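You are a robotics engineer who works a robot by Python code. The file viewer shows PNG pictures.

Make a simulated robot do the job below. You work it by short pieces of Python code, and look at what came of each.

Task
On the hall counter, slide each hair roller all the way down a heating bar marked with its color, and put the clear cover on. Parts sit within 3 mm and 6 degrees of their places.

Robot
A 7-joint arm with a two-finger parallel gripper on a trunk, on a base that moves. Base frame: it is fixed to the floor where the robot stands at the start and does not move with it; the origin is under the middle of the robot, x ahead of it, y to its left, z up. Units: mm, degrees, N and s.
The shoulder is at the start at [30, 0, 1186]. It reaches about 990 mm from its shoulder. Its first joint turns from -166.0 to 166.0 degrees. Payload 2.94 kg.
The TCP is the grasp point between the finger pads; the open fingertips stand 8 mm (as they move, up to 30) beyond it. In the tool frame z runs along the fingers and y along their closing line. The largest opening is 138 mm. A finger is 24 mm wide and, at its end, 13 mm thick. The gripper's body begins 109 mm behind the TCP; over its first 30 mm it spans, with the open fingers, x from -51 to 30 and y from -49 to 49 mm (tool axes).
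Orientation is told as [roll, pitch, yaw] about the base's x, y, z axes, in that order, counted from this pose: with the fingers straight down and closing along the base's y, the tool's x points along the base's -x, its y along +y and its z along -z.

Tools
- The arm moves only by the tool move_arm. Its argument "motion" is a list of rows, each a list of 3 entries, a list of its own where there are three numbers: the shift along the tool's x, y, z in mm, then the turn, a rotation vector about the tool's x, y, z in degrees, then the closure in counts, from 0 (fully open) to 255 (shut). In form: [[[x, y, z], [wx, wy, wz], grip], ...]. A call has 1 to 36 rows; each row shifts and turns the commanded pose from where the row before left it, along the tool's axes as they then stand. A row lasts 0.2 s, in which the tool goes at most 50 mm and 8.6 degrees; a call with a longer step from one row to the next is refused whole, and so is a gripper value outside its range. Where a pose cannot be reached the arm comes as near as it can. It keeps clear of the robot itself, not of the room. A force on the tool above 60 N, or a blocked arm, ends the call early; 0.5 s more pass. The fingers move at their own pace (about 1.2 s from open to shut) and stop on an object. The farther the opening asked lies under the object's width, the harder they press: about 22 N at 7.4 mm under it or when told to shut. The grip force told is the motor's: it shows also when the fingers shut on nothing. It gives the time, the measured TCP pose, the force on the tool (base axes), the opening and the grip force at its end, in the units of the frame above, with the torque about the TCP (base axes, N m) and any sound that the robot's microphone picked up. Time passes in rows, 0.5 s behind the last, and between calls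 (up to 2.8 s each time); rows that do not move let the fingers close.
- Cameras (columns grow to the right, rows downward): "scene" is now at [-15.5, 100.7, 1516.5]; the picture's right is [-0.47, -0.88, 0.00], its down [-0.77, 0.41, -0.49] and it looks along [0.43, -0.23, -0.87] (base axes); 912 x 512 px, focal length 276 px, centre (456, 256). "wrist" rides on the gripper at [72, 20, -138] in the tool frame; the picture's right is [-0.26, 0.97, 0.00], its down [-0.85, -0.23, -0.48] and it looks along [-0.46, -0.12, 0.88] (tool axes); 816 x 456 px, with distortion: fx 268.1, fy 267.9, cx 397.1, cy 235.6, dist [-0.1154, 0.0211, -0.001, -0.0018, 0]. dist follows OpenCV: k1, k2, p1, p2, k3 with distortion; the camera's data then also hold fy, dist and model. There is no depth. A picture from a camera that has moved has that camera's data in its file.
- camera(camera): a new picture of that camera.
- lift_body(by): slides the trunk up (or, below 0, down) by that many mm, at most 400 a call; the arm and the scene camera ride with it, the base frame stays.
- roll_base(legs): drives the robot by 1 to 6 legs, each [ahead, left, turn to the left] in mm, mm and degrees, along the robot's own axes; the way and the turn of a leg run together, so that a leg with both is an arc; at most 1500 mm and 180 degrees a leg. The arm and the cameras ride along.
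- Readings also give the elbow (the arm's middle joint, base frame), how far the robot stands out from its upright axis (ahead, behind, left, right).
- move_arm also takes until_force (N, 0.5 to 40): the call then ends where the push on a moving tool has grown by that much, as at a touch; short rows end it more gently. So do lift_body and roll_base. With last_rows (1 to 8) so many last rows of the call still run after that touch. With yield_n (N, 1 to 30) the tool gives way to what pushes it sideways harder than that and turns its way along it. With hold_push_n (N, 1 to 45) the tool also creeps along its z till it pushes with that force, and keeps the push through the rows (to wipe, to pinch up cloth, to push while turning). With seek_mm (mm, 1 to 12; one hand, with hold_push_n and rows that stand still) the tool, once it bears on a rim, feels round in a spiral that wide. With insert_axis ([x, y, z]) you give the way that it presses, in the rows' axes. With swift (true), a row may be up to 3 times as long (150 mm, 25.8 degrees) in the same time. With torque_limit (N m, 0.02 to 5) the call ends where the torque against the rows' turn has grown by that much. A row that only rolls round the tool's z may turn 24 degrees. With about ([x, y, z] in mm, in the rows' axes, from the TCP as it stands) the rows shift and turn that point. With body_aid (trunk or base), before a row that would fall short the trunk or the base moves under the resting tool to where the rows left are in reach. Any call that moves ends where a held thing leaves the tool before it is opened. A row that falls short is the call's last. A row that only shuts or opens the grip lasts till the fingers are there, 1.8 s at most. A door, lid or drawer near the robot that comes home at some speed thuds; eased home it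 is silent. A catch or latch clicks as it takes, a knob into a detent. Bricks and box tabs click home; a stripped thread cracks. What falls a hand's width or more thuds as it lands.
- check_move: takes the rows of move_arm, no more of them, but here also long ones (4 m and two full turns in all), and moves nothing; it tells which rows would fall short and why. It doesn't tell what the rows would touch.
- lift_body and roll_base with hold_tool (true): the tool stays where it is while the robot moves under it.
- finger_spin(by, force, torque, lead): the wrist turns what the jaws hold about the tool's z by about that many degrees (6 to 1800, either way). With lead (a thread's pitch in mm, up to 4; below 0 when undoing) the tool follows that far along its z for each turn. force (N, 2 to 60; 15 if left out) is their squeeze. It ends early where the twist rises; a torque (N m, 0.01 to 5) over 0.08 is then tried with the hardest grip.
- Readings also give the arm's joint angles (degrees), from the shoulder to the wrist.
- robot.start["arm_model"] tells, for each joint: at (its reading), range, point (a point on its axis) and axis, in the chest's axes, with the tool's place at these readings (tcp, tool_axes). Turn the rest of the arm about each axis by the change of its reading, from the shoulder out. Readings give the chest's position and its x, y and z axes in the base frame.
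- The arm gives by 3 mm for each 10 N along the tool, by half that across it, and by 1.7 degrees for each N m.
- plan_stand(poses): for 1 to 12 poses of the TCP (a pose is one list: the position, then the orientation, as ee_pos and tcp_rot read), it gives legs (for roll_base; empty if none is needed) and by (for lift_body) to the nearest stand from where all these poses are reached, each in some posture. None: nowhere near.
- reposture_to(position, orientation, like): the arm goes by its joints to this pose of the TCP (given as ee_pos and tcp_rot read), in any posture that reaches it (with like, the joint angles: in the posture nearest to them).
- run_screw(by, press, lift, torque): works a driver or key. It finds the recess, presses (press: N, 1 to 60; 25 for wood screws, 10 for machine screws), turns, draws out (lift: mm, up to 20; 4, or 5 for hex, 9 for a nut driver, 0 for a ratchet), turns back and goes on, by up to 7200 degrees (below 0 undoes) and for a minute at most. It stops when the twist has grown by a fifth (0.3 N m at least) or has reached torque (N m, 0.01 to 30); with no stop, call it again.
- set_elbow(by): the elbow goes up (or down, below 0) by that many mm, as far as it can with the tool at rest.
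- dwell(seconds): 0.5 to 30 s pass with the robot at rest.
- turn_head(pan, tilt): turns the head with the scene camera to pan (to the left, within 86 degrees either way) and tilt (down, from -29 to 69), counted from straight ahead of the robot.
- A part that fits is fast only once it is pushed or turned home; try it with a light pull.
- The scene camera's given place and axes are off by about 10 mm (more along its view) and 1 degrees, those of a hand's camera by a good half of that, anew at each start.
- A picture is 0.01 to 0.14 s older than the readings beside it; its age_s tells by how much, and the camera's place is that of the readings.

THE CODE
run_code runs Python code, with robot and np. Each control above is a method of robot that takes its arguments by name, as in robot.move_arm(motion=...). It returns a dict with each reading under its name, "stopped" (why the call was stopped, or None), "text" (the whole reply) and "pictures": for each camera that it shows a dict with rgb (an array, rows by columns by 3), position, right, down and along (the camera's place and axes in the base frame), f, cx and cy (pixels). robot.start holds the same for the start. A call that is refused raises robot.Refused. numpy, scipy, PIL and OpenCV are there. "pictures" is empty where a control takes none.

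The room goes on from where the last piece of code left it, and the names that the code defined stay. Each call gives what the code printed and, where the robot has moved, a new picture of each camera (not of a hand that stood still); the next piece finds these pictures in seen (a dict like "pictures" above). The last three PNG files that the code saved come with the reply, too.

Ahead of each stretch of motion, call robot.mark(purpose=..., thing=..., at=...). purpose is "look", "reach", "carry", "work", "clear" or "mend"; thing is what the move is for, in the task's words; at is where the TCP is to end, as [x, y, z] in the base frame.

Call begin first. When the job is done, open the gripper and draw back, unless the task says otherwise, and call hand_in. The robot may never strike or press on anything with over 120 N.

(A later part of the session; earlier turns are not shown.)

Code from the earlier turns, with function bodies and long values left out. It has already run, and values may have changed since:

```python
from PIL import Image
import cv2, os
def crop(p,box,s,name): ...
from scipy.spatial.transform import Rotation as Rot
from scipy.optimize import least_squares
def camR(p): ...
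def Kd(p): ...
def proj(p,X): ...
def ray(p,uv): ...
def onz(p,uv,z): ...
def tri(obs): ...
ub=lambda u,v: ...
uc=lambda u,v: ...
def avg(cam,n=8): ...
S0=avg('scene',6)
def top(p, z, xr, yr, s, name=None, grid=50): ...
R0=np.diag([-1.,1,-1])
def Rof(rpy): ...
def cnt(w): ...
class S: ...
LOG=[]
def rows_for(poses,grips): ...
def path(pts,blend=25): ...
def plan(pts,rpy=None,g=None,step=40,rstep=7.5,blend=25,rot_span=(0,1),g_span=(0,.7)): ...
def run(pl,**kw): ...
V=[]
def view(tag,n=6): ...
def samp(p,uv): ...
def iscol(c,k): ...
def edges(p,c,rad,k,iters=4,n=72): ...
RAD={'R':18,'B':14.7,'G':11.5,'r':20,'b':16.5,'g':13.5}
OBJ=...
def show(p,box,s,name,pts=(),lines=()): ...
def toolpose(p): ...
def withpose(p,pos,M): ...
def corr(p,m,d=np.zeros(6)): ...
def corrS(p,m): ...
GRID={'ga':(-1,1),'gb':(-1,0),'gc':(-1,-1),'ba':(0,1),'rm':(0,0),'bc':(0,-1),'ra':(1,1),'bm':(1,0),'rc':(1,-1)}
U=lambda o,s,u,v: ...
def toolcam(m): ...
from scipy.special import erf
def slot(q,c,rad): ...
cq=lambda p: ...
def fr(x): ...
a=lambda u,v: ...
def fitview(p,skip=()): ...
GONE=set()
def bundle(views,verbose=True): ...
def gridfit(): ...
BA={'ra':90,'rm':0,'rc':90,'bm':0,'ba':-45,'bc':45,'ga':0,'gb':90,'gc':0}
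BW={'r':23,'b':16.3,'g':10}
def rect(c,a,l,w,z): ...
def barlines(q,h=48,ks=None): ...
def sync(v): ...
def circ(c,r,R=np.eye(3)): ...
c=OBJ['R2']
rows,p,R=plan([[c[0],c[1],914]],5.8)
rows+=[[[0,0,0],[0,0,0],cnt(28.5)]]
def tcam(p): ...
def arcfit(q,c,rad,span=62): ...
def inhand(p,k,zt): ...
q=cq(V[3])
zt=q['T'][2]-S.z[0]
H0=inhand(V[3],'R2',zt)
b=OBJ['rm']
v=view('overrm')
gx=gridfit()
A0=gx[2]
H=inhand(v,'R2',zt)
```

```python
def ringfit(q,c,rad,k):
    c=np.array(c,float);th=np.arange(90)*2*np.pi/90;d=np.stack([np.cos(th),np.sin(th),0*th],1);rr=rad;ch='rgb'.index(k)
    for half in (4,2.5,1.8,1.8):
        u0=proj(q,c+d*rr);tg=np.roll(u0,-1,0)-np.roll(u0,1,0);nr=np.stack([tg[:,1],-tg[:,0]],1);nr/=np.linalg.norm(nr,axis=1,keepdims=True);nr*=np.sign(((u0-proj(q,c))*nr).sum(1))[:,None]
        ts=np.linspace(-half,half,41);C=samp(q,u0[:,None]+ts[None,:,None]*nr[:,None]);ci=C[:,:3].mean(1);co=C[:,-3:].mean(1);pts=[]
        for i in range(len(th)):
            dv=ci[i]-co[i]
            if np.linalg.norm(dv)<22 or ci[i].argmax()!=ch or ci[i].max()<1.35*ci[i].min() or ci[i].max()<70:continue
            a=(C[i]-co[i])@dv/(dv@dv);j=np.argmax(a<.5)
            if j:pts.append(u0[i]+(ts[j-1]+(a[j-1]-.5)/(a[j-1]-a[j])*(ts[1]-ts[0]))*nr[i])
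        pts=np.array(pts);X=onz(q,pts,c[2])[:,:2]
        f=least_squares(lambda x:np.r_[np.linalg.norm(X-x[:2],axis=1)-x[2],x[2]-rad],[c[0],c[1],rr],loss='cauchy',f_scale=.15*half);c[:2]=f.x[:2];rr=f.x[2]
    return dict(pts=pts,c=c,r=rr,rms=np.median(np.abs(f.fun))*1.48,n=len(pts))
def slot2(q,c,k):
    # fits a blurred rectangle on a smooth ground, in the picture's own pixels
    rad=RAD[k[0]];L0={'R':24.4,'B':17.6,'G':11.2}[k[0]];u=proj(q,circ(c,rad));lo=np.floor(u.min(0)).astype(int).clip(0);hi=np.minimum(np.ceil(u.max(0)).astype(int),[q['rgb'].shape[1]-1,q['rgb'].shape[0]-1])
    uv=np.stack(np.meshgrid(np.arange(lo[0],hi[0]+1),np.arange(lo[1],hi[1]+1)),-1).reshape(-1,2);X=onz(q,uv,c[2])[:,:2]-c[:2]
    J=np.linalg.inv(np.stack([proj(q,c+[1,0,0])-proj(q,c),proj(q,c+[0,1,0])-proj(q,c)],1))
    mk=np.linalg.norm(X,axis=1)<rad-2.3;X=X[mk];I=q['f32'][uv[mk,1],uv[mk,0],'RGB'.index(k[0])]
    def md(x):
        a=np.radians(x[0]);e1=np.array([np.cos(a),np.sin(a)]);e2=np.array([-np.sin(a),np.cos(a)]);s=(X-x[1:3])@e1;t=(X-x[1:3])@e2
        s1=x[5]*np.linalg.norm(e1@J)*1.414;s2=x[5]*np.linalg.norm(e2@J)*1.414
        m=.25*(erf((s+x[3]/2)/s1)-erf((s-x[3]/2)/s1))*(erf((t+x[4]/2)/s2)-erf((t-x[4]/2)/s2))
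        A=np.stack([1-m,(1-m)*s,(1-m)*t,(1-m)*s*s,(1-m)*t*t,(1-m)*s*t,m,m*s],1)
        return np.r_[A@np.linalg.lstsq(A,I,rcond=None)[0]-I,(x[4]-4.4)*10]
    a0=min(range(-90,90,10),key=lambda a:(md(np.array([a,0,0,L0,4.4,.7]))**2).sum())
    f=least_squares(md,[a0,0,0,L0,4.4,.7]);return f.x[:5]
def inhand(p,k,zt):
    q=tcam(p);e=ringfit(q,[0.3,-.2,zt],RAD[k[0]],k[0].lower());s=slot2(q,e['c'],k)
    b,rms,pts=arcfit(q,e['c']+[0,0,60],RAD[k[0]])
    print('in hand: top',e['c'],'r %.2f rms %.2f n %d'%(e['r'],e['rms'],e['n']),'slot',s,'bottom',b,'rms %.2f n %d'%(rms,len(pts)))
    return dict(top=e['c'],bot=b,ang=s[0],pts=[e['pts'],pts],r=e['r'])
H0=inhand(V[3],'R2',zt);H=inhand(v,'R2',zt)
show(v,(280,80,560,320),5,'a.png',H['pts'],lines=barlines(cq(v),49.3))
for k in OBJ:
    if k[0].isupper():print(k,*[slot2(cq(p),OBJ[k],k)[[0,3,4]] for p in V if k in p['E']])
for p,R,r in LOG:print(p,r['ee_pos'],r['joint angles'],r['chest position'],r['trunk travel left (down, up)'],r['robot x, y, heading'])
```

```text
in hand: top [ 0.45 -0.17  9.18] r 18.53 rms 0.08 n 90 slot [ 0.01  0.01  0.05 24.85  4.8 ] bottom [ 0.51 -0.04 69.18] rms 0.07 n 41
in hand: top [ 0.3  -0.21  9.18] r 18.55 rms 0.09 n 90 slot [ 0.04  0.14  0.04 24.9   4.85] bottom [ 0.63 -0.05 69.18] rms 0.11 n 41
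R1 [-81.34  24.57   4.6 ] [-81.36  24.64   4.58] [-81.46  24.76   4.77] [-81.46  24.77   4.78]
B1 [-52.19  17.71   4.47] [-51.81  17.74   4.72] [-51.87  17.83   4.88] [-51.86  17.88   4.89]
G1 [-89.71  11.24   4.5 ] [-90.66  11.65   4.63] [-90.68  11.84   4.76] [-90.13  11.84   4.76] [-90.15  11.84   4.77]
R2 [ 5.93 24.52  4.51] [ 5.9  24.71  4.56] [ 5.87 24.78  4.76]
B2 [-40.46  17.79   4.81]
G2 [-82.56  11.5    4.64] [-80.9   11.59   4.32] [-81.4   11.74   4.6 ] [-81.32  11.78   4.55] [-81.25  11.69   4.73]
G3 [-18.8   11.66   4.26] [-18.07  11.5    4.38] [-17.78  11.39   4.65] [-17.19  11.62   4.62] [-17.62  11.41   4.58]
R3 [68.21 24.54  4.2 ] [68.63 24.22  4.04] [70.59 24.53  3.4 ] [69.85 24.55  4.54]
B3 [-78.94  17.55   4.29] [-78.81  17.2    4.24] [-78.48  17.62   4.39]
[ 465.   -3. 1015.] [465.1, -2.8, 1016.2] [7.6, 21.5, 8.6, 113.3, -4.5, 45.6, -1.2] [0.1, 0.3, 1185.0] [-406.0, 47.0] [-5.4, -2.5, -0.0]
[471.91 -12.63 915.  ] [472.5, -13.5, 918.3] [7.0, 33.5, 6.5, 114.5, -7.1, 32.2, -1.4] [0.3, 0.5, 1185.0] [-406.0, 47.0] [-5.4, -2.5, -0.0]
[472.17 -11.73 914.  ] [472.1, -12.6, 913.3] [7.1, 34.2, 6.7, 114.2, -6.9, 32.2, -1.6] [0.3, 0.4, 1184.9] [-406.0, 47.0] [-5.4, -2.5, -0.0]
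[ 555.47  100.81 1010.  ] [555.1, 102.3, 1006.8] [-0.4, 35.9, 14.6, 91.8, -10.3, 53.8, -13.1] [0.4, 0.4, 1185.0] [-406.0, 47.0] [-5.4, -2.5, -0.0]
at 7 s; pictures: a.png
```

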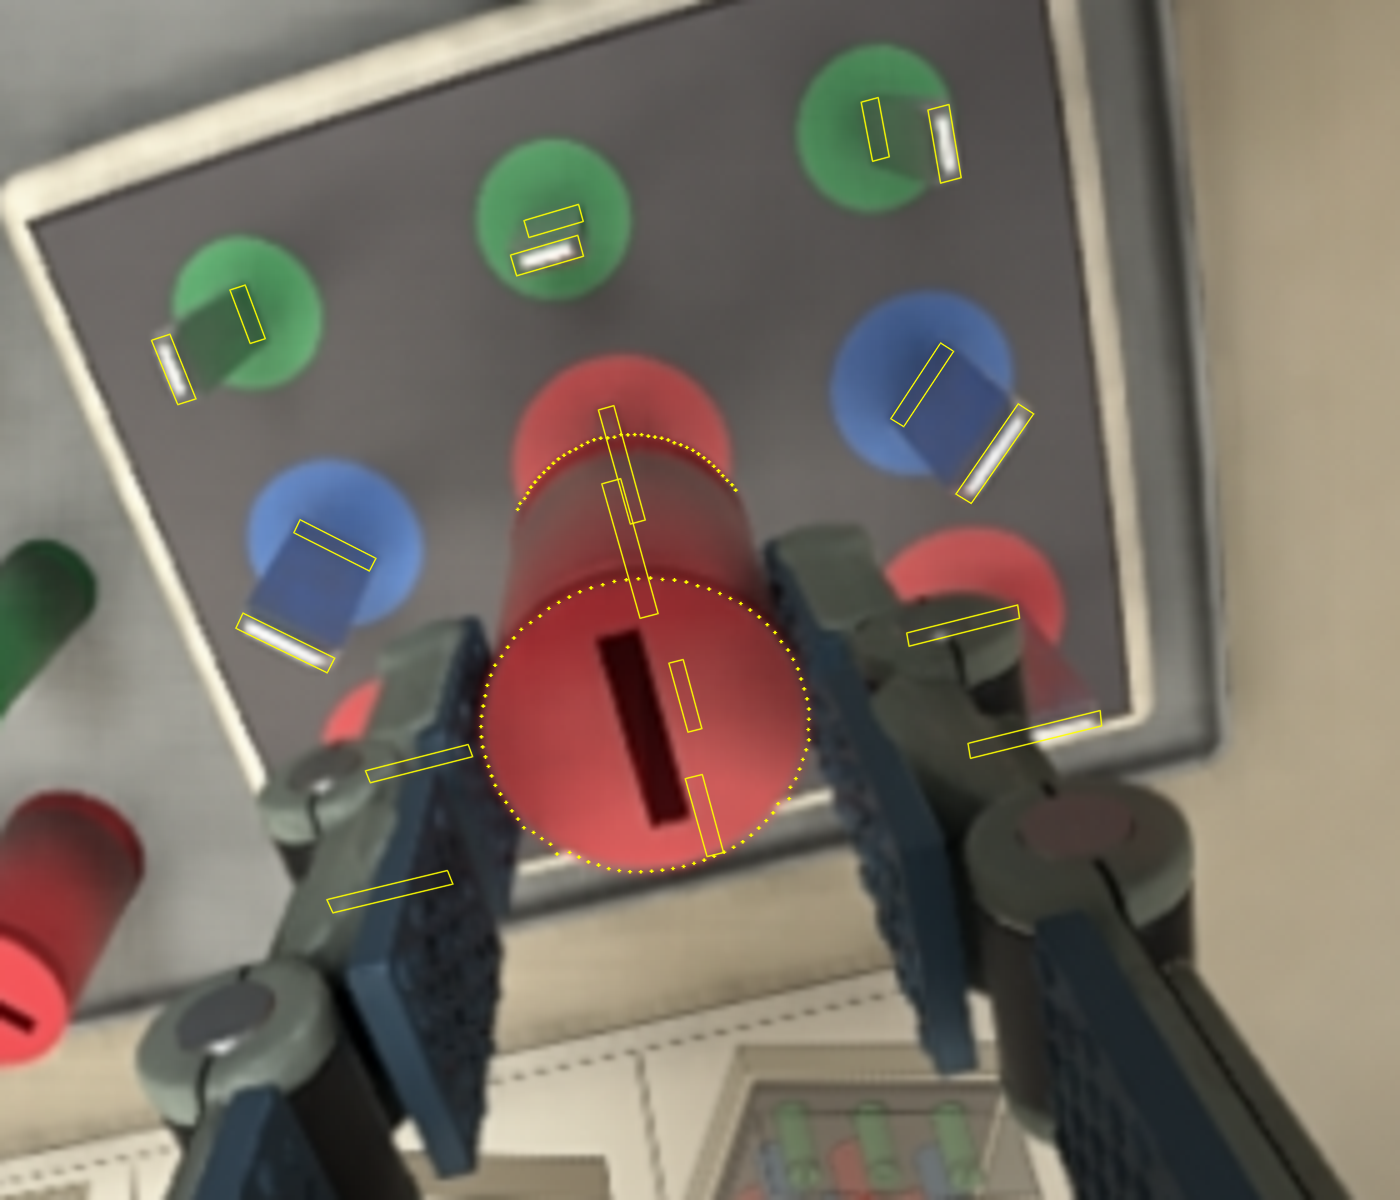

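```python
def goal(H,bk):
    yaw0=Rot.from_matrix(S.R@R0).as_euler('xyz',degrees=True)[2]
    yaw=A0+BA[bk]+H['ang'];yaw=yaw0+(yaw-yaw0+90)%180-90
    Q=Rof([0,0,yaw]);ax=H['bot']-H['top'];ax/=np.linalg.norm(ax)
    if np.hypot(*ax[:2])>np.radians(.8):Q=Rot.from_rotvec(np.cross(Q@ax,[0,0,-1])).as_matrix()@Q
    seat=OBJ[bk]-Q@H['bot'];now=S.p+S.R@H['bot']
    print('bottom off bar',now-OBJ[bk]-[0,0,49.3],'yaw off %.2f'%(yaw0-yaw),'seat',seat);return seat,Q
def insert(H,bk,over=2.5,F=6):
    seat,Q=goal(H,bk);z=S.p[2];zs=[];zt_=seat[2]+49.3
    while z>seat[2]-over+.01:
        z=max(z-(2.5 if (zt_-5<z<zt_+7 or z<seat[2]+5) else 5),seat[2]-over);zs.append(z)
    r=run(rows_for([(np.r_[seat[:2],z],Q) for z in zs],[S.g]*len(zs)),until_force=F);return seat
robot.mark(purpose='work',thing='red hair roller on its heating bar',at=list(goal(H,'rm')[0]))
seat=insert(H,'rm')
def locate(p,skip=()):
    for it in range(2):
        fitview(p,skip);ks=list(p['E'])
        if not ks:print('no marks seen');return
        rc=ray(p,np.array([p['E'][k]['uv4'] for k in ks]))@camR(p);w=np.array([1/((.04+p['E'][k]['rms']*.6)*(72/p['E'][k]['n'])**1.2) for k in ks]);C=np.array([OBJ[k] for k in ks])
        def dev(d):
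            q=corr(p,S.m,d);v=rc@camR(q).T;X=q['position']+v*((C[:,2:3]-q['position'][2])/v[...,2])[...,None];return (X.mean(1)-C)[:,:2]
        f=least_squares(lambda d:np.r_[(dev(d)*w[:,None]).ravel(),d/[.6,.6,.6,.09,.09,.09]],np.zeros(6),loss='soft_l1',f_scale=1.5);p['d']=f.x
    print('d',f.x,' '.join('%s%.2f'%(k,np.linalg.norm(a)) for k,a in zip(ks,dev(f.x))));sync(p)
GONE.add('rm');v=view('seat rm');locate(v);H1=inhand(v,'R2',zt);print('bottom',S.p+S.R@H1['bot']-OBJ['rm'])
show(v,(280,80,560,320),5,'a.png',H1['pts'])
```

```text
bottom off bar [-1.03 -0.4   5.43] yaw off -0.31 seat [556.44 101.4  951.95]
bottom off bar [-1.03 -0.4   5.43] yaw off -0.31 seat [556.44 101.4  951.95]
cmd [556.44 101.4  949.45] [ 0.  0. 32.] rows 15 stopped: None
  pos [555.6, 102.1, 953.4] rot [-0.2, 0.0, 32.5] F [-1.2, 0.0, 3.1] M [0.03, 0.1, 0.03] w 37.0 gf 21.5 t 10.5
d [ 1.04  0.03 -0.5  -0.02 -0.04 -0.02] G10.07 B20.02 G20.06 G30.14 R30.11 B30.07 ga0.04 gb0.02 gc0.05 ba0.03 bc0.06
tool [556.57 101.14 954.25] [-0.19 -0.07 32.41]
in hand: top [ 0.3  -0.19  9.18] r 18.48 rms 0.06 n 88 slot [-4.46  0.2  -0.64 25.02  4.  ] bottom [ 0.72  0.06 69.18] rms 0.06 n 41
bottom [ 0.19 -0.37  2.31]
at 11 s; pictures: scene, wrist, a.png
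```

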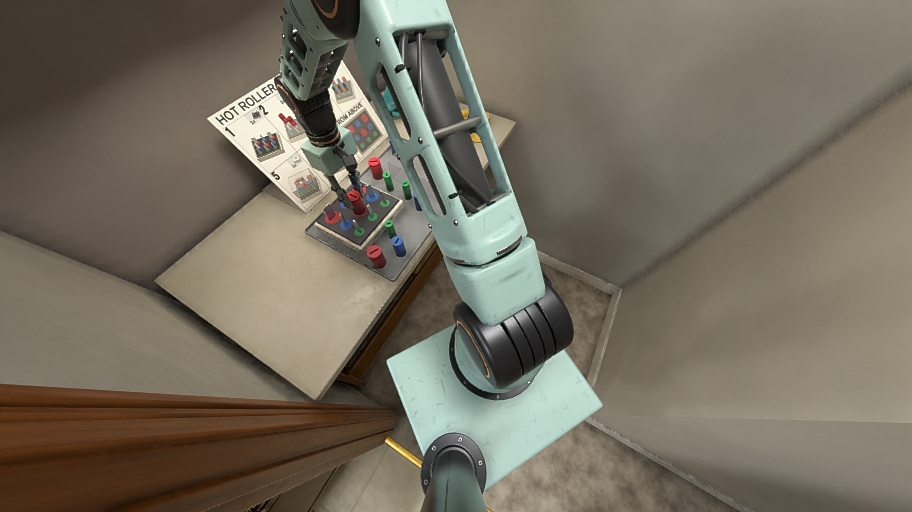

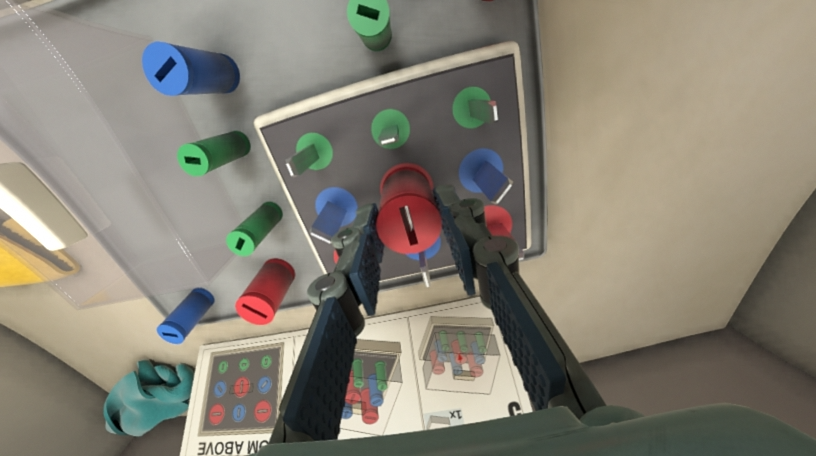

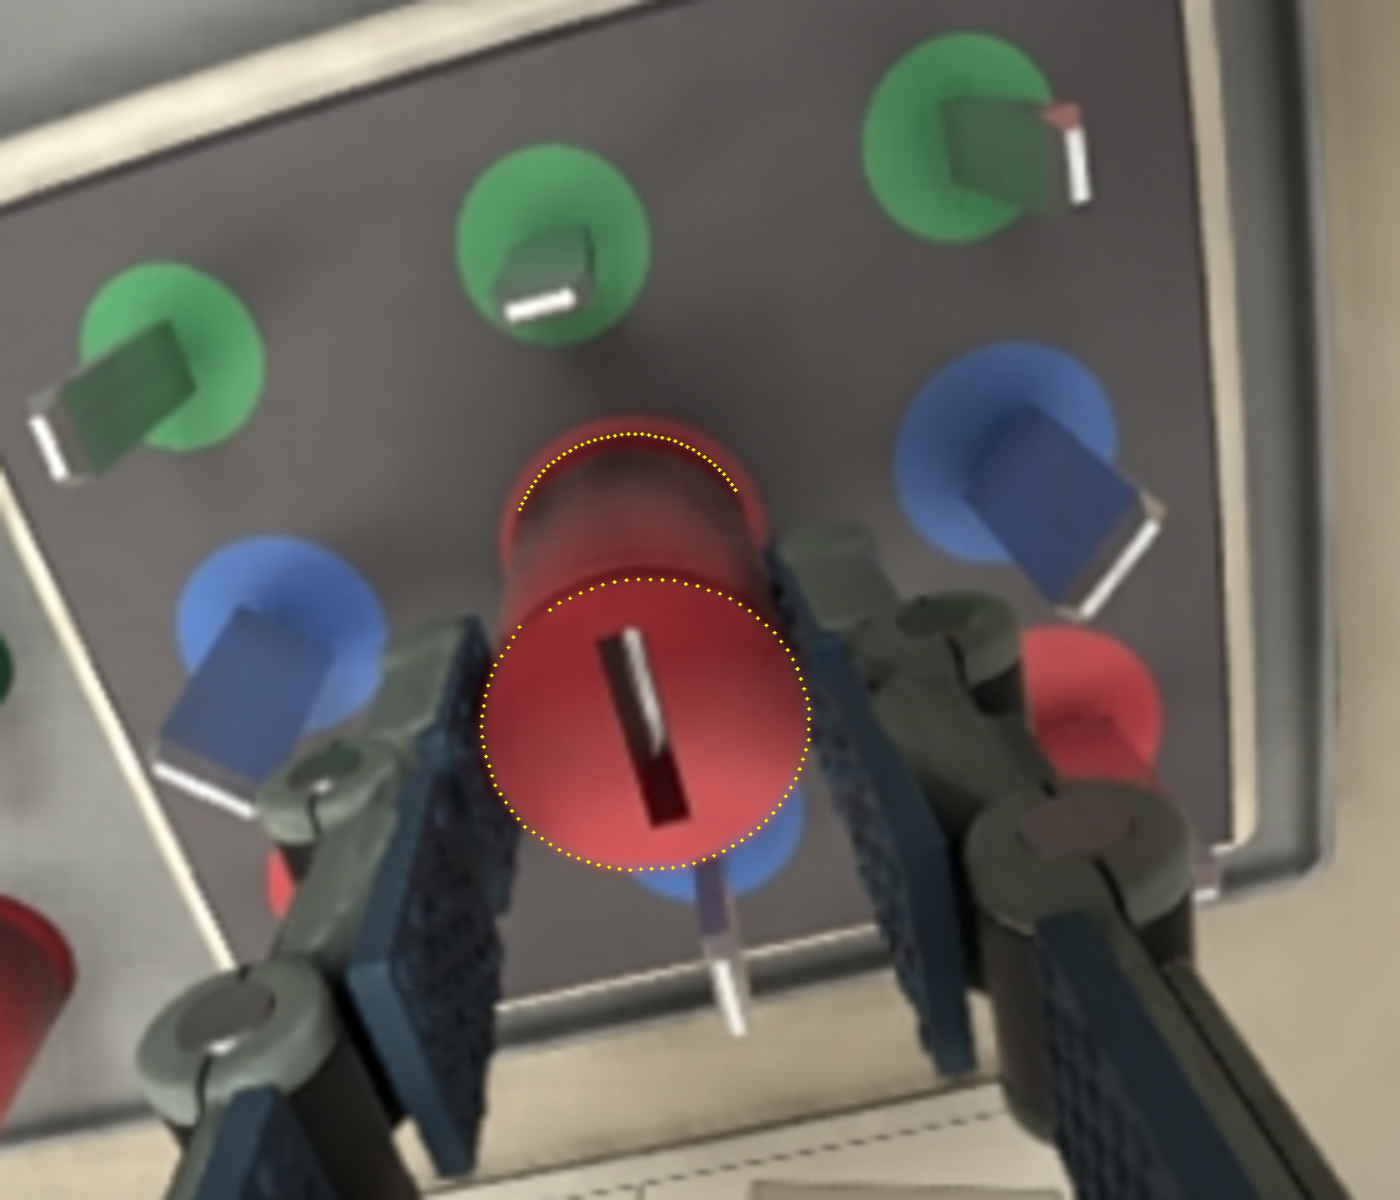

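```python
def down(d,n,F): return run(rows_for([(S.p-[0,0,d*(i+1)/n],S.R) for i in range(n)],[S.g]*n),until_force=F)
r=down(4.5,3,8);print(r['text'])
v=view('seat rm2');locate(v);H1=inhand(v,'R2',zt);print('bottom',S.p+S.R@H1['bot']-OBJ['rm'])
```

```text
cmd [556.57 101.14 949.75] [-0.19 -0.07 32.41] rows 3 stopped: stopped in row 3: the force on the tool changed by as much as was asked; the commanded pose now lies on the row's line, as far along as the tool got
  pos [555.6, 102.0, 953.4] rot [-0.2, -0.1, 32.5] F [-0.4, 0.8, 2.8] M [0.02, 0.04, -0.03] w 37.0 gf 21.9 t 11.8
clock: 11.8
ee_pos: [555.6, 102.0, 953.4]
tcp_rot: [-0.2, -0.1, 32.5]
wrist_force: [-0.4, 0.8, 2.8]
moment: [0.02, 0.04, -0.03]
grip_width: 37.0
grasp_force: 21.9
joint angles: [-1.4, 40.5, 13.4, 93.5, -11.9, 47.1, -12.6]
elbow: [291.2, 15.4, 1438.4]
joints allow a turn about the tool's z of: [230.0, -190.0]
trunk travel left (down, up): [-406.0, 47.0]
robot x, y, heading: [-5.4, -2.5, -0.0]
stands out: [607.0, 283.0, 283.0, 283.0]
chest position: [0.0, 0.4, 1184.9]
chest axes: [[1.0, 0.0, 0.0003], [0.0, 1.0, 0.0], [-0.0003, 0.0, 1.0]]
head pan, tilt: [-28.0, 60.8]
stopped in row 3: the force on the tool changed by as much as was asked; the commanded pose now lies on the row's line, as far along as the tool got
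d [ 0.95 -0.02 -0.55  0.   -0.09  0.  ] G10.08 B20.03 G20.11 G30.18 R30.12 B30.07 ga0.03 gb0.03 gc0.02 ba0.08 bc0.10
tool [556.55 101.1  954.24] [-0.18 -0.26 32.44]
in hand: top [ 0.24 -0.21  9.18] r 18.47 rms 0.07 n 87 slot [-4.69  0.17 -0.69 25.03  3.91] bottom [ 0.89  0.03 69.18] rms 0.05 n 41
bottom [ 0.23 -0.4   2.28]
at 12 s; pictures: scene, wrist
```

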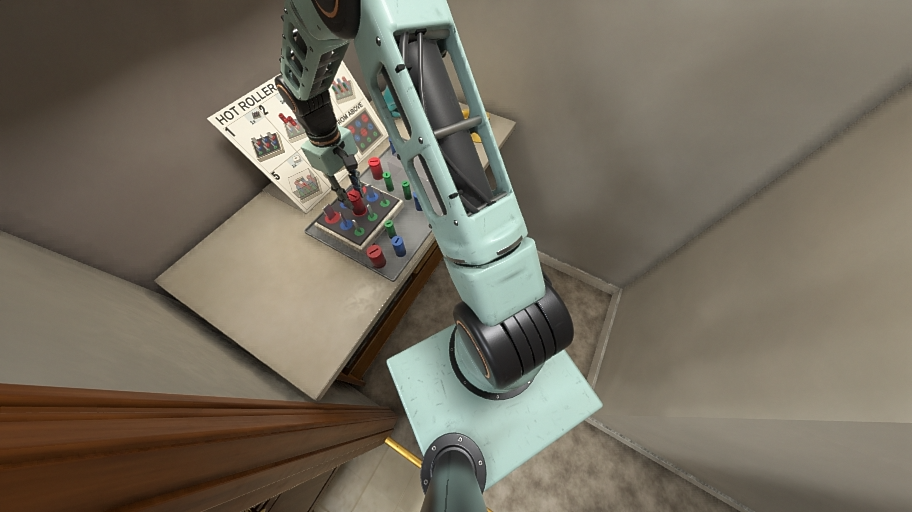

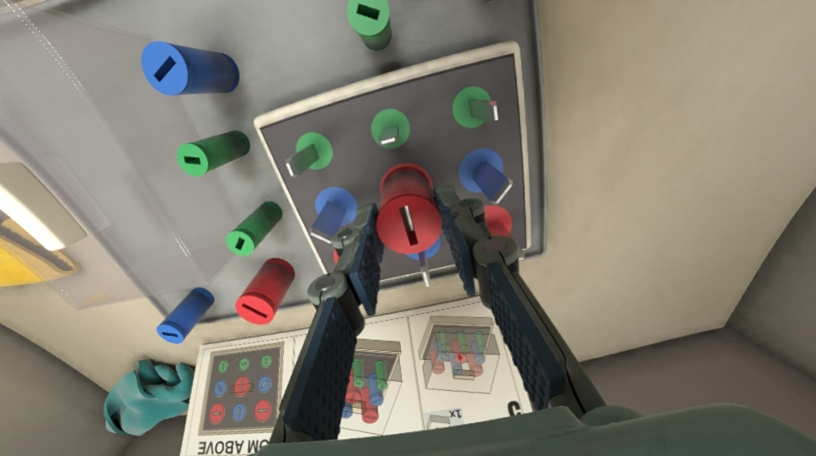

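```python
for p,ks in ((V[2],('R1','B1','G1','R2','G2','G3')),(V[4],('B2','G2','G3','R3','B3')),(V[6],('B2','G2','G3','R3','B3'))):
    q=cq(p)
    for k in ks:
        c=OBJ[k];b,rms,pts=arcfit(q,c-[0,0,61],RAD[k[0]])
        f=least_squares(lambda x:np.linalg.norm(onz(q,pts,x[0])[:,:2]-c[:2],axis=1)-RAD[k[0]],[845],loss='soft_l1',f_scale=.2)
        print(p['tag'],k,'len %.2f rms %.2f'%(c[2]-f.x[0],f.fun.std()))
q=cq(V[6])
show(V[6],(360,150,460,270),10,'a.png',lines=[proj(q,circ(OBJ['rm'],RAD['r'])),proj(q,rect(OBJ['rm'],A0,21,1.2,S.z[1]+49.3))])
s=avg('scene',3);crop(s,(325,170,395,240),14,'b.png');crop(V[6],(130,30,330,350),4,'c.png')
```

```text
atR2 R1 len 61.22 rms 0.32
atR2 B1 len 61.80 rms 0.06
atR2 G1 len 61.74 rms 0.09
atR2 R2 len 61.45 rms 0.06
atR2 G2 len 61.45 rms 0.09
atR2 G3 len 61.64 rms 0.12
overrm B2 len 61.42 rms 0.05
overrm G2 len 61.29 rms 0.09
overrm G3 len 61.27 rms 0.12
overrm R3 len 61.38 rms 0.07
overrm B3 len 61.42 rms 0.12
seat rm2 B2 len 61.48 rms 0.05
seat rm2 G2 len 61.22 rms 0.08
seat rm2 G3 len 61.55 rms 0.20
seat rm2 R3 len 61.44 rms 0.10
seat rm2 B3 len 61.52 rms 0.14
at 12 s; pictures: a.png, b.png, c.png
```

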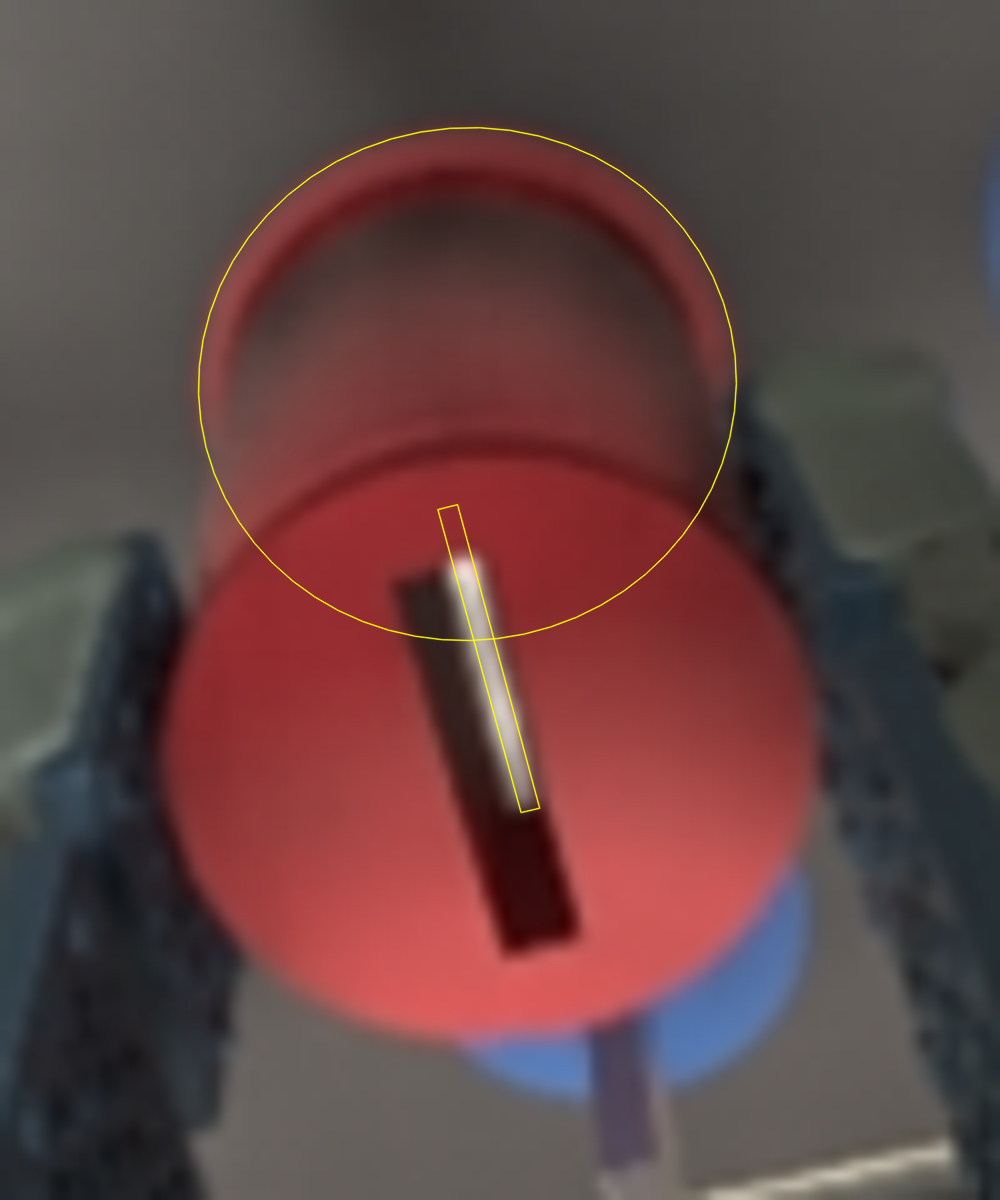

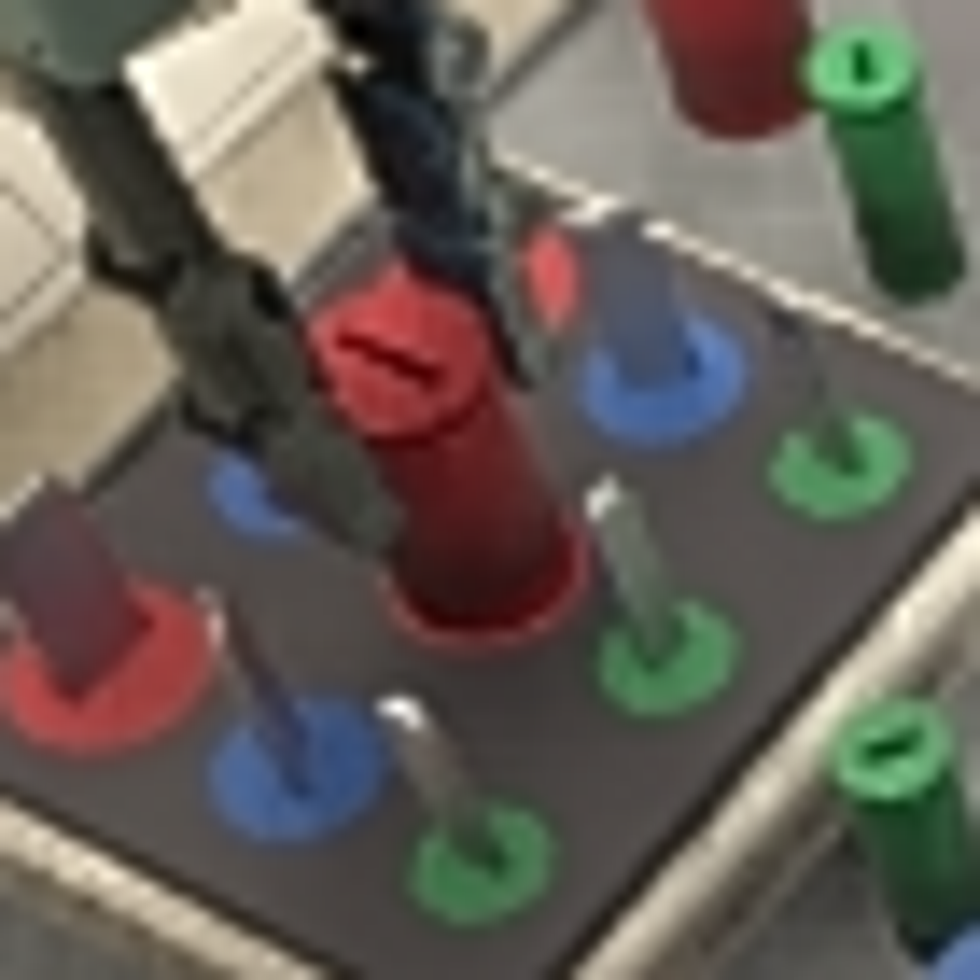

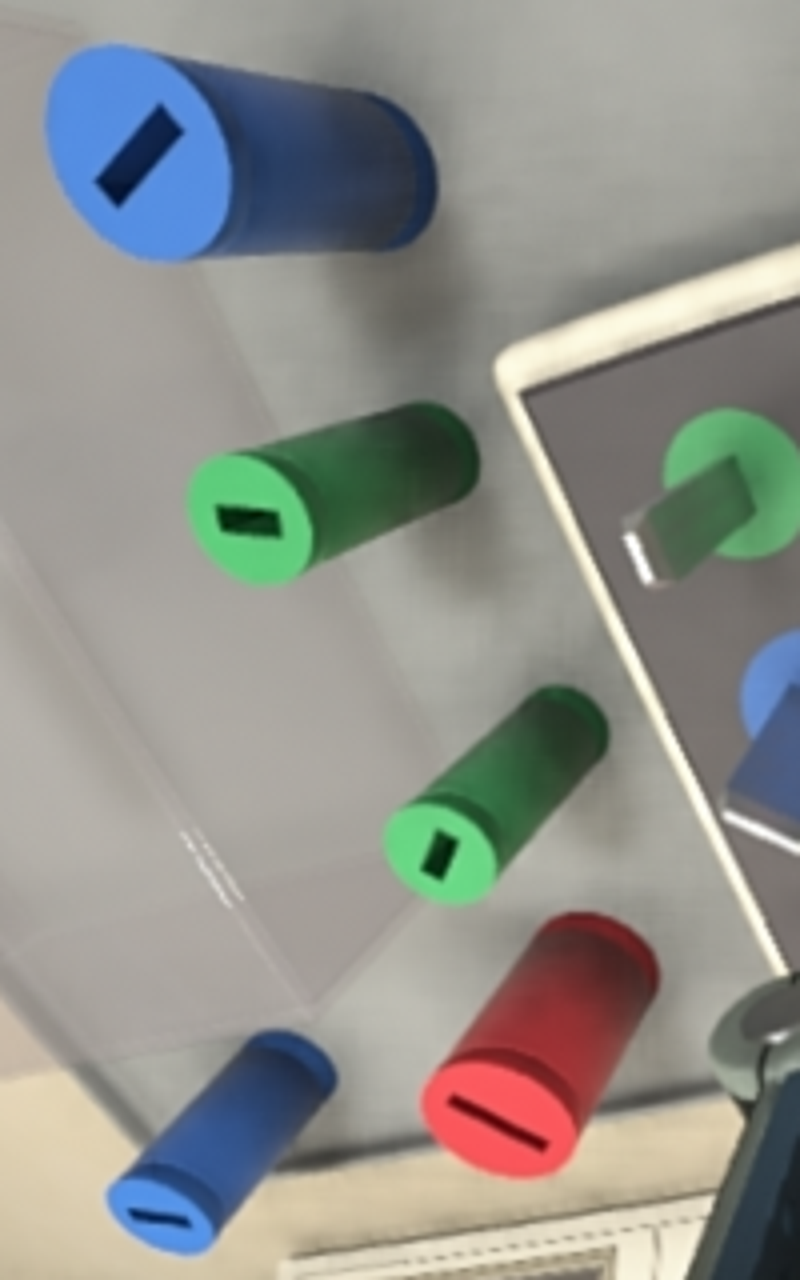

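```python
LEN=61.7
def inhand(p,k,zt):
    q=tcam(p);e=ringfit(q,[0.3,-.2,zt],RAD[k[0]],k[0].lower());s=slot2(q,e['c'],k)
    b,rms,pts=arcfit(q,e['c']+[0,0,LEN],RAD[k[0]])
    print('in hand: top',e['c'],'r %.2f rms %.2f n %d'%(e['r'],e['rms'],e['n']),'slot',s,'bottom',b,'rms %.2f n %d'%(rms,len(pts)))
    return dict(top=e['c'],bot=b,ang=s[0],pts=[e['pts'],pts],r=e['r'])
bundle(V);gx=gridfit();A0=gx[2];sync(V[-1])
q=toolcam(S.m)
for uv in ((499,204),(538,245),(466,184)):
    r_=ray(q,np.array(uv,float));print('finger',q['position']+r_*(12-q['position'][0])/r_[0])
q0,q1,q2,q4,q6=[cq(V[i]) for i in(0,1,2,4,6)];Sq=corrS(S0,S.ms)
a=lambda u,v:U((190,190),5.5,u,v);b=lambda u,v:U((370,180),5.5,u,v)
def loc(X):
    an=np.radians(A0);d=np.asarray(X)[...,:2]-gx[:2];return d@np.array([[np.cos(an),-np.sin(an)],[np.sin(an),np.cos(an)]])
def wor(l,z):
    an=np.radians(A0);l=np.asarray(l,float);xy=gx[:2]+l@np.array([[np.cos(an),np.sin(an)],[-np.sin(an),np.cos(an)]]);return np.concatenate([xy,np.full(xy.shape[:-1]+(1,),z)],-1)
for n,o in dict(coverTopNL=[(q0,b(690,204)),(q1,a(527,285)),(q4,(122,38))],coverTopNR=[(q0,b(195,595)),(q1,a(98,690))],coverTopFL=[(q1,a(1202,835)),(q6,U((130,30),4,312,1018))],coverTopFR=[(q0,b(612,915)),(q4,(126,281))],
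  rimInNR=[(q1,U((280,160),5,626,385)),(q2,U((250,100),3,508,563)),(q4,U((280,80),5,25,221))],rimInNL=[(q1,U((340,30),3.5,724,329)),(q2,U((250,100),3,1167,103)),(q4,(487,63))]).items():
    X,r=tri(o);print(n,X,loc(X),r)
def topl(q,z,xr,yr,s,name):
    X,Y=np.meshgrid(np.arange(xr[1],xr[0],-1/s),np.arange(yr[1],yr[0],-1/s),indexing='ij');uv=proj(q,wor(np.stack([X,Y],-1),z)).astype(np.float32)
    im=cv2.remap(q['rgb'],uv[...,0],uv[...,1],cv2.INTER_CUBIC)
    for x in range(-400,400,20):
        for y in range(-400,400,20):cv2.drawMarker(im,(int((yr[1]-y)*s),int((xr[1]-x)*s)),(255,255,0),cv2.MARKER_CROSS,4,1)
        cv2.putText(im,str(x),(2,int((xr[1]-x)*s)+4),0,.4,(255,255,0));cv2.putText(im,str(x),(int((yr[1]-x)*s)-10,12),0,.4,(255,255,0))
    Image.fromarray(im).save(name)
topl(q4,889,(-100,110),(-110,110),5,'a.png')
```

```text
m [-3.41 -8.98 11.25  0.16 -0.36  0.08] sd [0.7  0.47 1.48 0.06 0.06 0.13] 
ms [ 0.27 -1.68 -3.69 -0.33  0.22 -0.44] z [905.   883.25] [1.54 1.56] rms 0.48927444142708043
{'R': 18.47, 'B': 14.96, 'G': 11.51, 'r': 20.72, 'b': 17.08, 'g': 13.56}
[[ 0.08 -0.09  0.32  0.01 -0.11 -0.01]
 [-0.15  0.83 -0.45  0.01  0.06  0.03]
 [ 0.04 -0.67  0.4  -0.01  0.02 -0.03]
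 [-0.06  0.15  0.69  0.01 -0.02  0.03]
 [-1.07 -0.08 -0.19 -0.02  0.1  -0.01]
 [ 0.39  0.01 -0.26 -0.01 -0.02 -0.01]
 [ 0.31 -0.02 -0.32  0.01 -0.06  0.  ]]
R1[393.03 111.54] B1[394.99  47.85] G1[456.79  46.71] R2[471.79 -12.26] B2[515.17 -67.64] G2[569.29 -50.76] G3[628.4  -14.76] R3[700.24  -1.39] B3[772.08 -94.64] ga[485.26 125.29] gb[516.04  76.22] gc[546.72  27.12] ba[524.2 149.7] rm[554.99 100.64] bc[585.68  51.45] ra[566.52 176.38] bm[597.42 127.2 ] rc[628.09  77.99]
grid [554.95 100.61  32.06  45.95  57.96   4.08] max res 0.08438478083226642
tool [555.83 101.11 954.43] [-0.16 -0.23 32.44]
finger [ 12.    44.56 -13.66]
finger [ 12.    45.64 -51.05]
finger [12.   37.17 21.64]
coverTopNL [ 502.54 -127.63  919.43] [-165.55 -165.62] [array([-0.03,  0.34]), array([ 0.06, -0.18]), array([ 0.1 , -0.37])]
coverTopNR [ 582.57 -267.32  920.43] [-171.88 -326.49] [array([0.02, 0.1 ]), array([-0.01, -0.13])]
coverTopFL [663.13 -32.78 922.02] [  20.89 -170.47] [array([-0.01,  0.38]), array([ 0.3 , -0.51])]
coverTopFR [ 747.08 -171.74  919.78] [  18.28 -332.8 ] [array([-0.09, -0.55]), array([-0.49,  0.76])]
rimInNR [541.   -15.39 880.03] [-73.39 -90.91] [array([-0.12,  0.73]), array([-0.24, -0.26]), array([ 0.63, -0.48])]
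rimInNL [444.64 140.22 878.79] [-72.46  92.11] [array([0.72, 0.47]), array([-0.59, -0.61]), array([-0.31, -0.26])]
at 12 s; pictures: a.png
```

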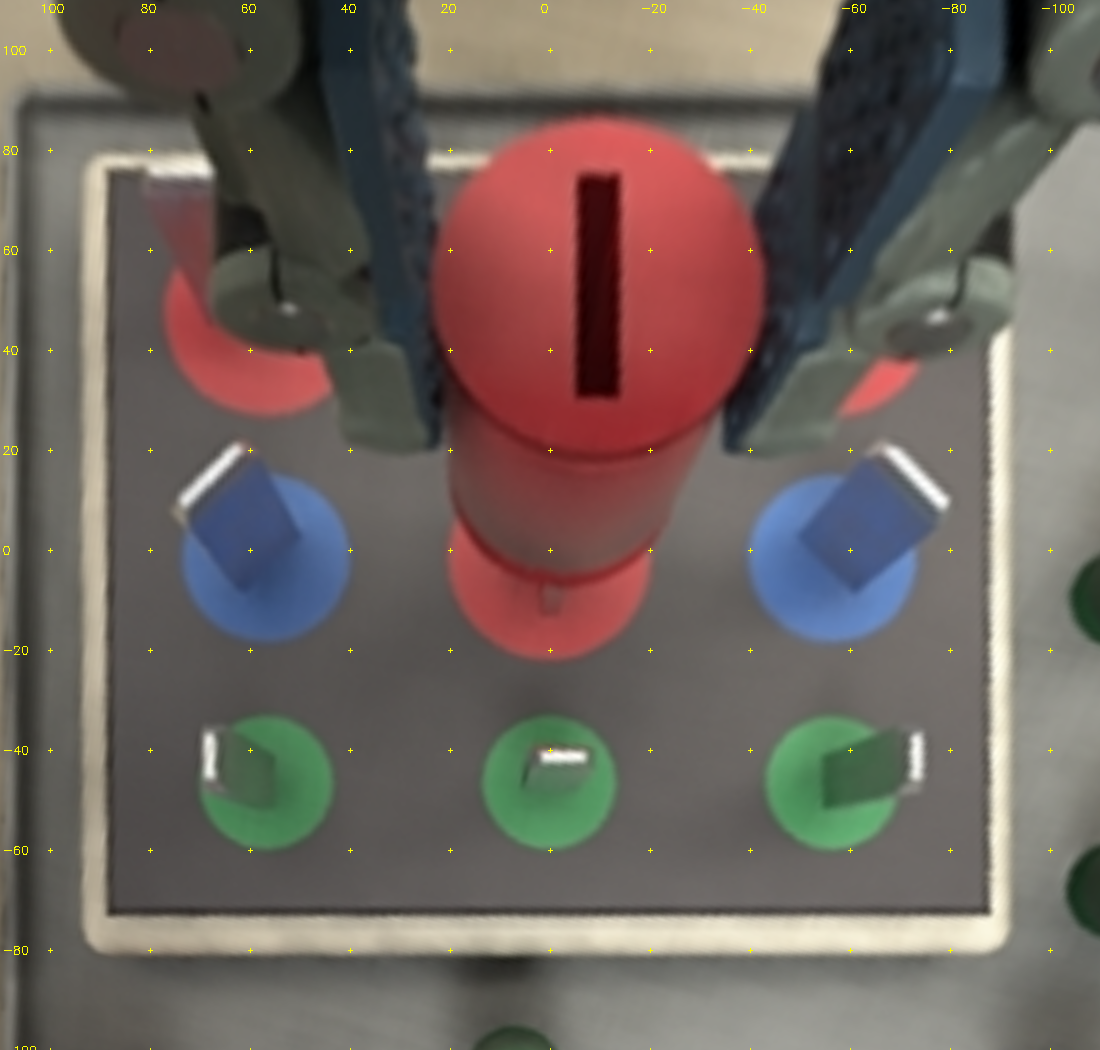

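```python
SL={'R1':-81.4,'B1':-51.9,'G1':-90.3,'B2':-40.5,'G2':-81.3,'G3':-17.6,'R3':69.5,'B3':-78.6}
COV=np.array([[502.5,-127.6],[582.6,-267.3],[747,-171.7],[665.5,-32]])
def fpts(c,yaw,w,th=14):
    P=np.array([[x,s*(w/2+t)] for s in(1,-1) for x in np.linspace(-12,12,7) for t in np.linspace(0,th,4)]);a=np.radians(yaw)
    return c[:2]+P@np.array([[np.cos(a),np.sin(a)],[-np.sin(a),np.cos(a)]])
def clear(k,yaw,w):
    P=fpts(OBJ[k],yaw,w);o={}
    for j in OBJ:
        if j!=k and j[0].isupper()==k[0].isupper() and not(j[0].isupper() and j in GONE):o[j]=np.linalg.norm(P-OBJ[j][:2],axis=1).min()-RAD[j[0].upper()]
    if k[0].isupper():
        P=fpts(OBJ[k],yaw,w,22);o['cover']=min(-cv2.pointPolygonTest(COV.astype(np.float32),(float(a),float(b)),True) for a,b in P)
        for j in BA:o[j]=np.linalg.norm(P-OBJ[j][:2],axis=1).min()-RAD[j[0].upper()]
    return [(j,round(float(d),1)) for j,d in sorted(o.items(),key=lambda t:t[1])[:3]]
def pickyaw(k,bk,py=None):
    py=A0 if py is None else py;return py+(SL[k]-A0-BA[bk]+90)%180-90
for k in SL:
    for bk in BA:
        if bk[0]==k[0].lower() and bk not in GONE:
            y=pickyaw(k,bk);print(k,bk,round(y,1),clear(k,y,2*RAD[k[0]]+12),clear(bk,A0,2*RAD[k[0]]+7))
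def leave_and_reach(prev,k,yaw,via=None,zc=1000):
    nm={'R':'red','B':'blue','G':'green'}
    robot.mark(purpose='clear',thing=nm[prev[0]]+' hair roller',at=[float(S.p[0]),float(S.p[1]),float(S.p[2])])
    run(([[[0,0,0],[0,0,0],cnt(2*RAD[prev[0]]+8)]],S.p,S.R))
    c=OBJ[k];zg=S.z[0]+9.2;robot.mark(purpose='reach',thing=nm[k[0]]+' hair roller',at=[float(c[0]),float(c[1]),float(zg)])
    pts=[[S.p[0],S.p[1],zc+8]]+(via or [])+[[c[0],c[1],zc],[c[0],c[1],zg]]
    L=path([S.p]+pts,25)[1][-1]
    run(plan(pts,yaw,cnt(2*RAD[k[0]]+13),step=42,blend=25,rot_span=(35/L,1-60/L),g_span=(35/L,1-90/L)))
    v=view('at'+k);locate(v,skip=(k,));q=cq(v);e=ringfit(q,c,RAD[k[0]],k[0].lower());s=slot2(q,e['c'],k)
    print(k,'at',e['c'],'r %.2f'%e['r'],'was',c,'slot',s);OBJ[k]=e['c'];SL[k]=s[0]
leave_and_reach('R2','R1',pickyaw('R1','ra'))
```

```text
R1 ra 8.6 [('B1', 9.8), ('G1', 42.8), ('ga', 73.3)] [('bm', 7.1), ('rm', 25.5), ('ba', 28.9)]
R1 rc 8.6 [('B1', 9.8), ('G1', 42.8), ('ga', 73.3)] [('bm', 7.1), ('rm', 25.4), ('bc', 29.0)]
B1 bm -51.9 [('G1', 18.5), ('R1', 21.0), ('ga', 64.4)] [('rc', 7.1), ('ra', 7.1), ('rm', 23.8)]
B1 ba -6.9 [('R1', 9.6), ('G1', 40.1), ('ga', 70.2)] [('rm', 7.0), ('ra', 23.7), ('ga', 27.1)]
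B1 bc 83.1 [('G1', 15.1), ('R1', 33.8), ('gb', 68.4)] [('rm', 7.0), ('rc', 23.8), ('gc', 27.1)]
G1 ga 89.7 [('gb', 15.0), ('B1', 15.3), ('gc', 39.5)] [('gb', 17.4), ('ba', 22.2), ('rm', 26.2)]
G1 gb -0.3 [('ga', 30.9), ('gb', 35.6), ('B1', 37.6)] [('gc', 17.4), ('ga', 17.4), ('rm', 18.7)]
G1 gc 89.7 [('gb', 15.0), ('B1', 15.3), ('gc', 39.5)] [('gb', 17.4), ('bc', 22.1), ('rm', 26.2)]
B2 bm -40.5 [('G2', 10.9), ('cover', 19.9), ('gc', 44.3)] [('rc', 7.1), ('ra', 7.1), ('rm', 23.8)]
B2 ba 4.5 [('cover', 1.4), ('G2', 32.6), ('gc', 44.4)] [('rm', 7.0), ('ra', 23.7), ('ga', 27.1)]
B2 bc 94.5 [('G2', 8.8), ('cover', 15.8), ('gc', 68.5)] [('rm', 7.0), ('rc', 23.8), ('gc', 27.1)]
G2 ga 98.7 [('cover', 6.7), ('B2', 9.6), ('G3', 24.0)] [('gb', 17.4), ('ba', 22.2), ('rm', 26.2)]
G2 gb 8.7 [('cover', -8.7), ('gc', 29.4), ('B2', 30.0)] [('gc', 17.4), ('ga', 17.4), ('rm', 18.7)]
G2 gc 98.7 [('cover', 6.7), ('B2', 9.6), ('G3', 24.0)] [('gb', 17.4), ('bc', 22.1), ('rm', 26.2)]
G3 ga -17.6 [('cover', -1.7), ('G2', 27.8), ('rc', 33.0)] [('gb', 17.4), ('ba', 22.2), ('rm', 26.2)]
G3 gb 72.4 [('cover', -3.7), ('R3', 21.4), ('bc', 28.7)] [('gc', 17.4), ('ga', 17.4), ('rm', 18.7)]
G3 gc -17.6 [('cover', -1.7), ('G2', 27.8), ('rc', 33.0)] [('gb', 17.4), ('bc', 22.1), ('rm', 26.2)]
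R3 ra -20.5 [('cover', 1.9), ('G3', 39.1), ('rc', 65.0)] [('bm', 7.1), ('rm', 25.5), ('ba', 28.9)]
R3 rc -20.5 [('cover', 1.9), ('G3', 39.1), ('rc', 65.0)] [('bm', 7.1), ('rm', 25.4), ('bc', 29.0)]
B3 bm 101.4 [('cover', 16.0), ('R3', 76.7), ('G3', 119.2)] [('rc', 7.1), ('ra', 7.1), ('rm', 23.8)]
B3 ba -33.6 [('cover', 16.6), ('R3', 81.0), ('G3', 140.6)] [('rm', 7.0), ('ra', 23.7), ('ga', 27.1)]
B3 bc 56.4 [('cover', 30.8), ('R3', 62.3), ('G3', 117.4)] [('rm', 7.0), ('rc', 23.8), ('gc', 27.1)]
cmd [555.83 101.11 954.43] [-0.16 -0.23 32.44] rows 1 stopped: None
  pos [556.2, 101.0, 953.0] rot [-0.2, -0.1, 32.5] F [-0.5, -0.4, 0.2] M [0.0, 0.01, 0.02] w 45.0 gf 0.0 t 12.4
   mean force: [-0.56, 0.28, 1.08]
cmd [393.03 111.54 914.2 ] [0.  0.  8.6] rows 9 stopped: None
  pos [397.5, 113.6, 914.7] rot [0.0, 0.3, 8.5] F [0.2, 1.5, -0.6] M [0.03, -0.01, -0.01] w 48.4 gf 0.1 t 14.7
d [-0.07 -0.74  0.74 -0.04  0.08  0.02] B10.09 B20.02 G20.19 ga0.10 gb0.08 ba0.07 ra0.22
tool [397.69 112.97 914.51] [-0.18  0.24  8.6 ]
R1 at [392.99 111.63 905.  ] r 18.51 was [393.03 111.54 905.  ] slot [-81.06  -0.    -0.    24.86   4.82]
at 15 s; pictures: scene, wrist
```

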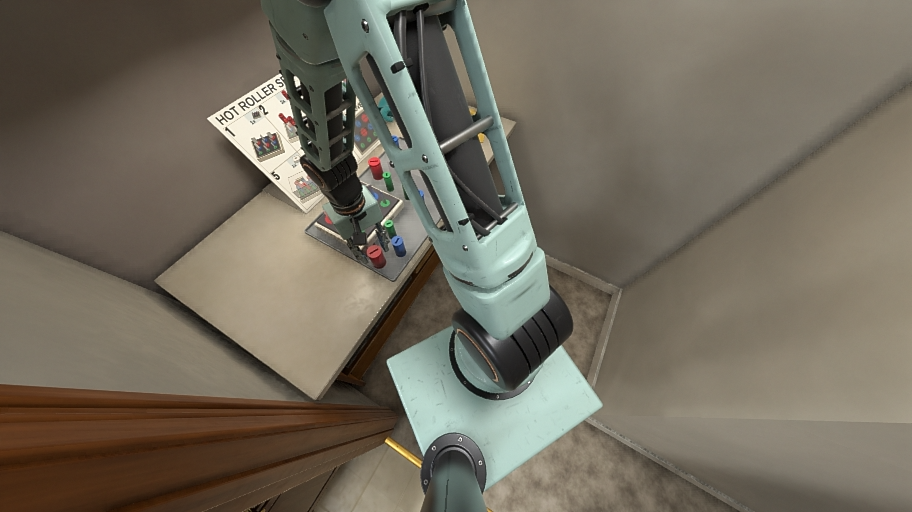

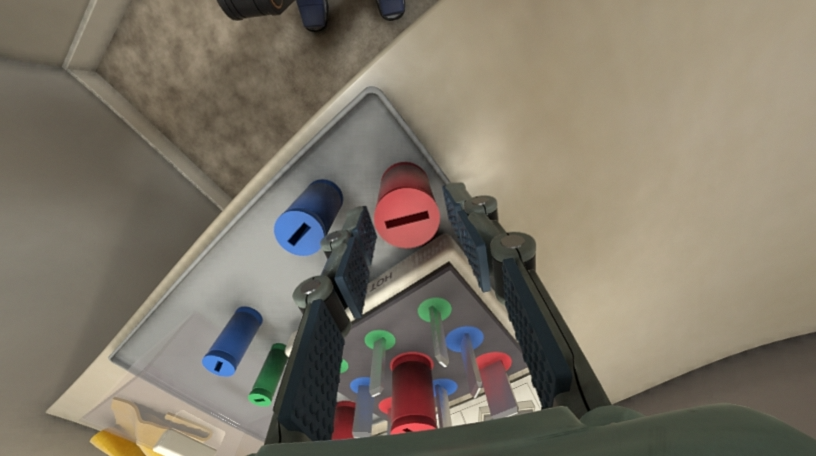

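```python
def plan(pts,rpy=None,g=None,step=40,rstep=7.5,blend=25,rot_span=(0,1),g_span=(0,.7),nmin=1):
    P,s=path([S.p]+list(pts),blend);L=s[-1]
    Q=S.R if rpy is None else (rpy if np.ndim(rpy)==2 else Rof(rpy if np.ndim(rpy) else [0,0,rpy]))
    rv=Rot.from_matrix(Q@S.R.T).as_rotvec();g=S.g if g is None else g
    for n in range(nmin,37):
        t=np.arange(1,n+1)/n;e=.05*t+.95*(3*t*t-2*t**3)
        fr=np.clip((e-rot_span[0])/(rot_span[1]-rot_span[0]),0,1)
        if np.diff(np.r_[0,e]).max()*L<=step and np.diff(np.r_[0,fr]).max()*np.degrees(np.linalg.norm(rv))<=rstep:break
    poses=[(np.array([np.interp(a*L,s,P[:,k]) for k in range(3)]),Rot.from_rotvec(rv*f).as_matrix()@S.R) for a,f in zip(e,fr)]
    gs=S.g+(g-S.g)*np.clip((e-g_span[0])/(g_span[1]-g_span[0]),0,1)
    return rows_for(poses,gs)
NM={'R':'red','B':'blue','G':'green'}
def grasp(k,yaw,dz=9.2):
    c=OBJ[k];rows,p,R=plan([[c[0],c[1],S.z[0]+dz]] if S.p[2]<S.z[0]+dz+12 else [[c[0],c[1],S.p[2]-8],[c[0],c[1],S.z[0]+dz]],yaw,step=14,blend=4)
    rows+=[[[0,0,0],[0,0,0],S.g],[[0,0,0],[0,0,0],cnt(2*RAD[k[0]]-8.5)]]
    run((rows,p,R));v=view('grip'+k);locate(v,skip=(k,));S.zt=S.p[2]-S.z[0];S.H=inhand(v,k,S.zt);GONE.add(k)
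    show(v,(320,140,520,320),5,'a.png',S.H['pts'])
grasp('R1',pickyaw('R1','ra'))
```

```text
cmd [392.99 111.63 914.2 ] [0.   0.   8.94] rows 3 stopped: None
  pos [391.1, 112.8, 912.5] rot [0.4, -0.2, 8.5] F [0.0, 0.0, 0.9] M [0.0, 0.02, -0.02] w 36.8 gf 17.5 t 15.8
   mean force: [0.01, 0.01, 0.24]
d [ 1.52  0.14  0.8  -0.04 -0.04 -0.03] B10.03 B20.03 G20.09 ga0.04 gb0.06 ba0.01 ra0.04
tool [391.53 111.13 914.74] [ 0.28 -0.19  8.62]
in hand: top [-1.56 -0.25  9.74] r 18.54 rms 0.07 n 90 slot [-90.73  -0.03   0.02  25.06   4.79] bottom [-1.4  -0.74 71.44] rms 0.04 n 41
at 16 s; pictures: scene, wrist, a.png
```

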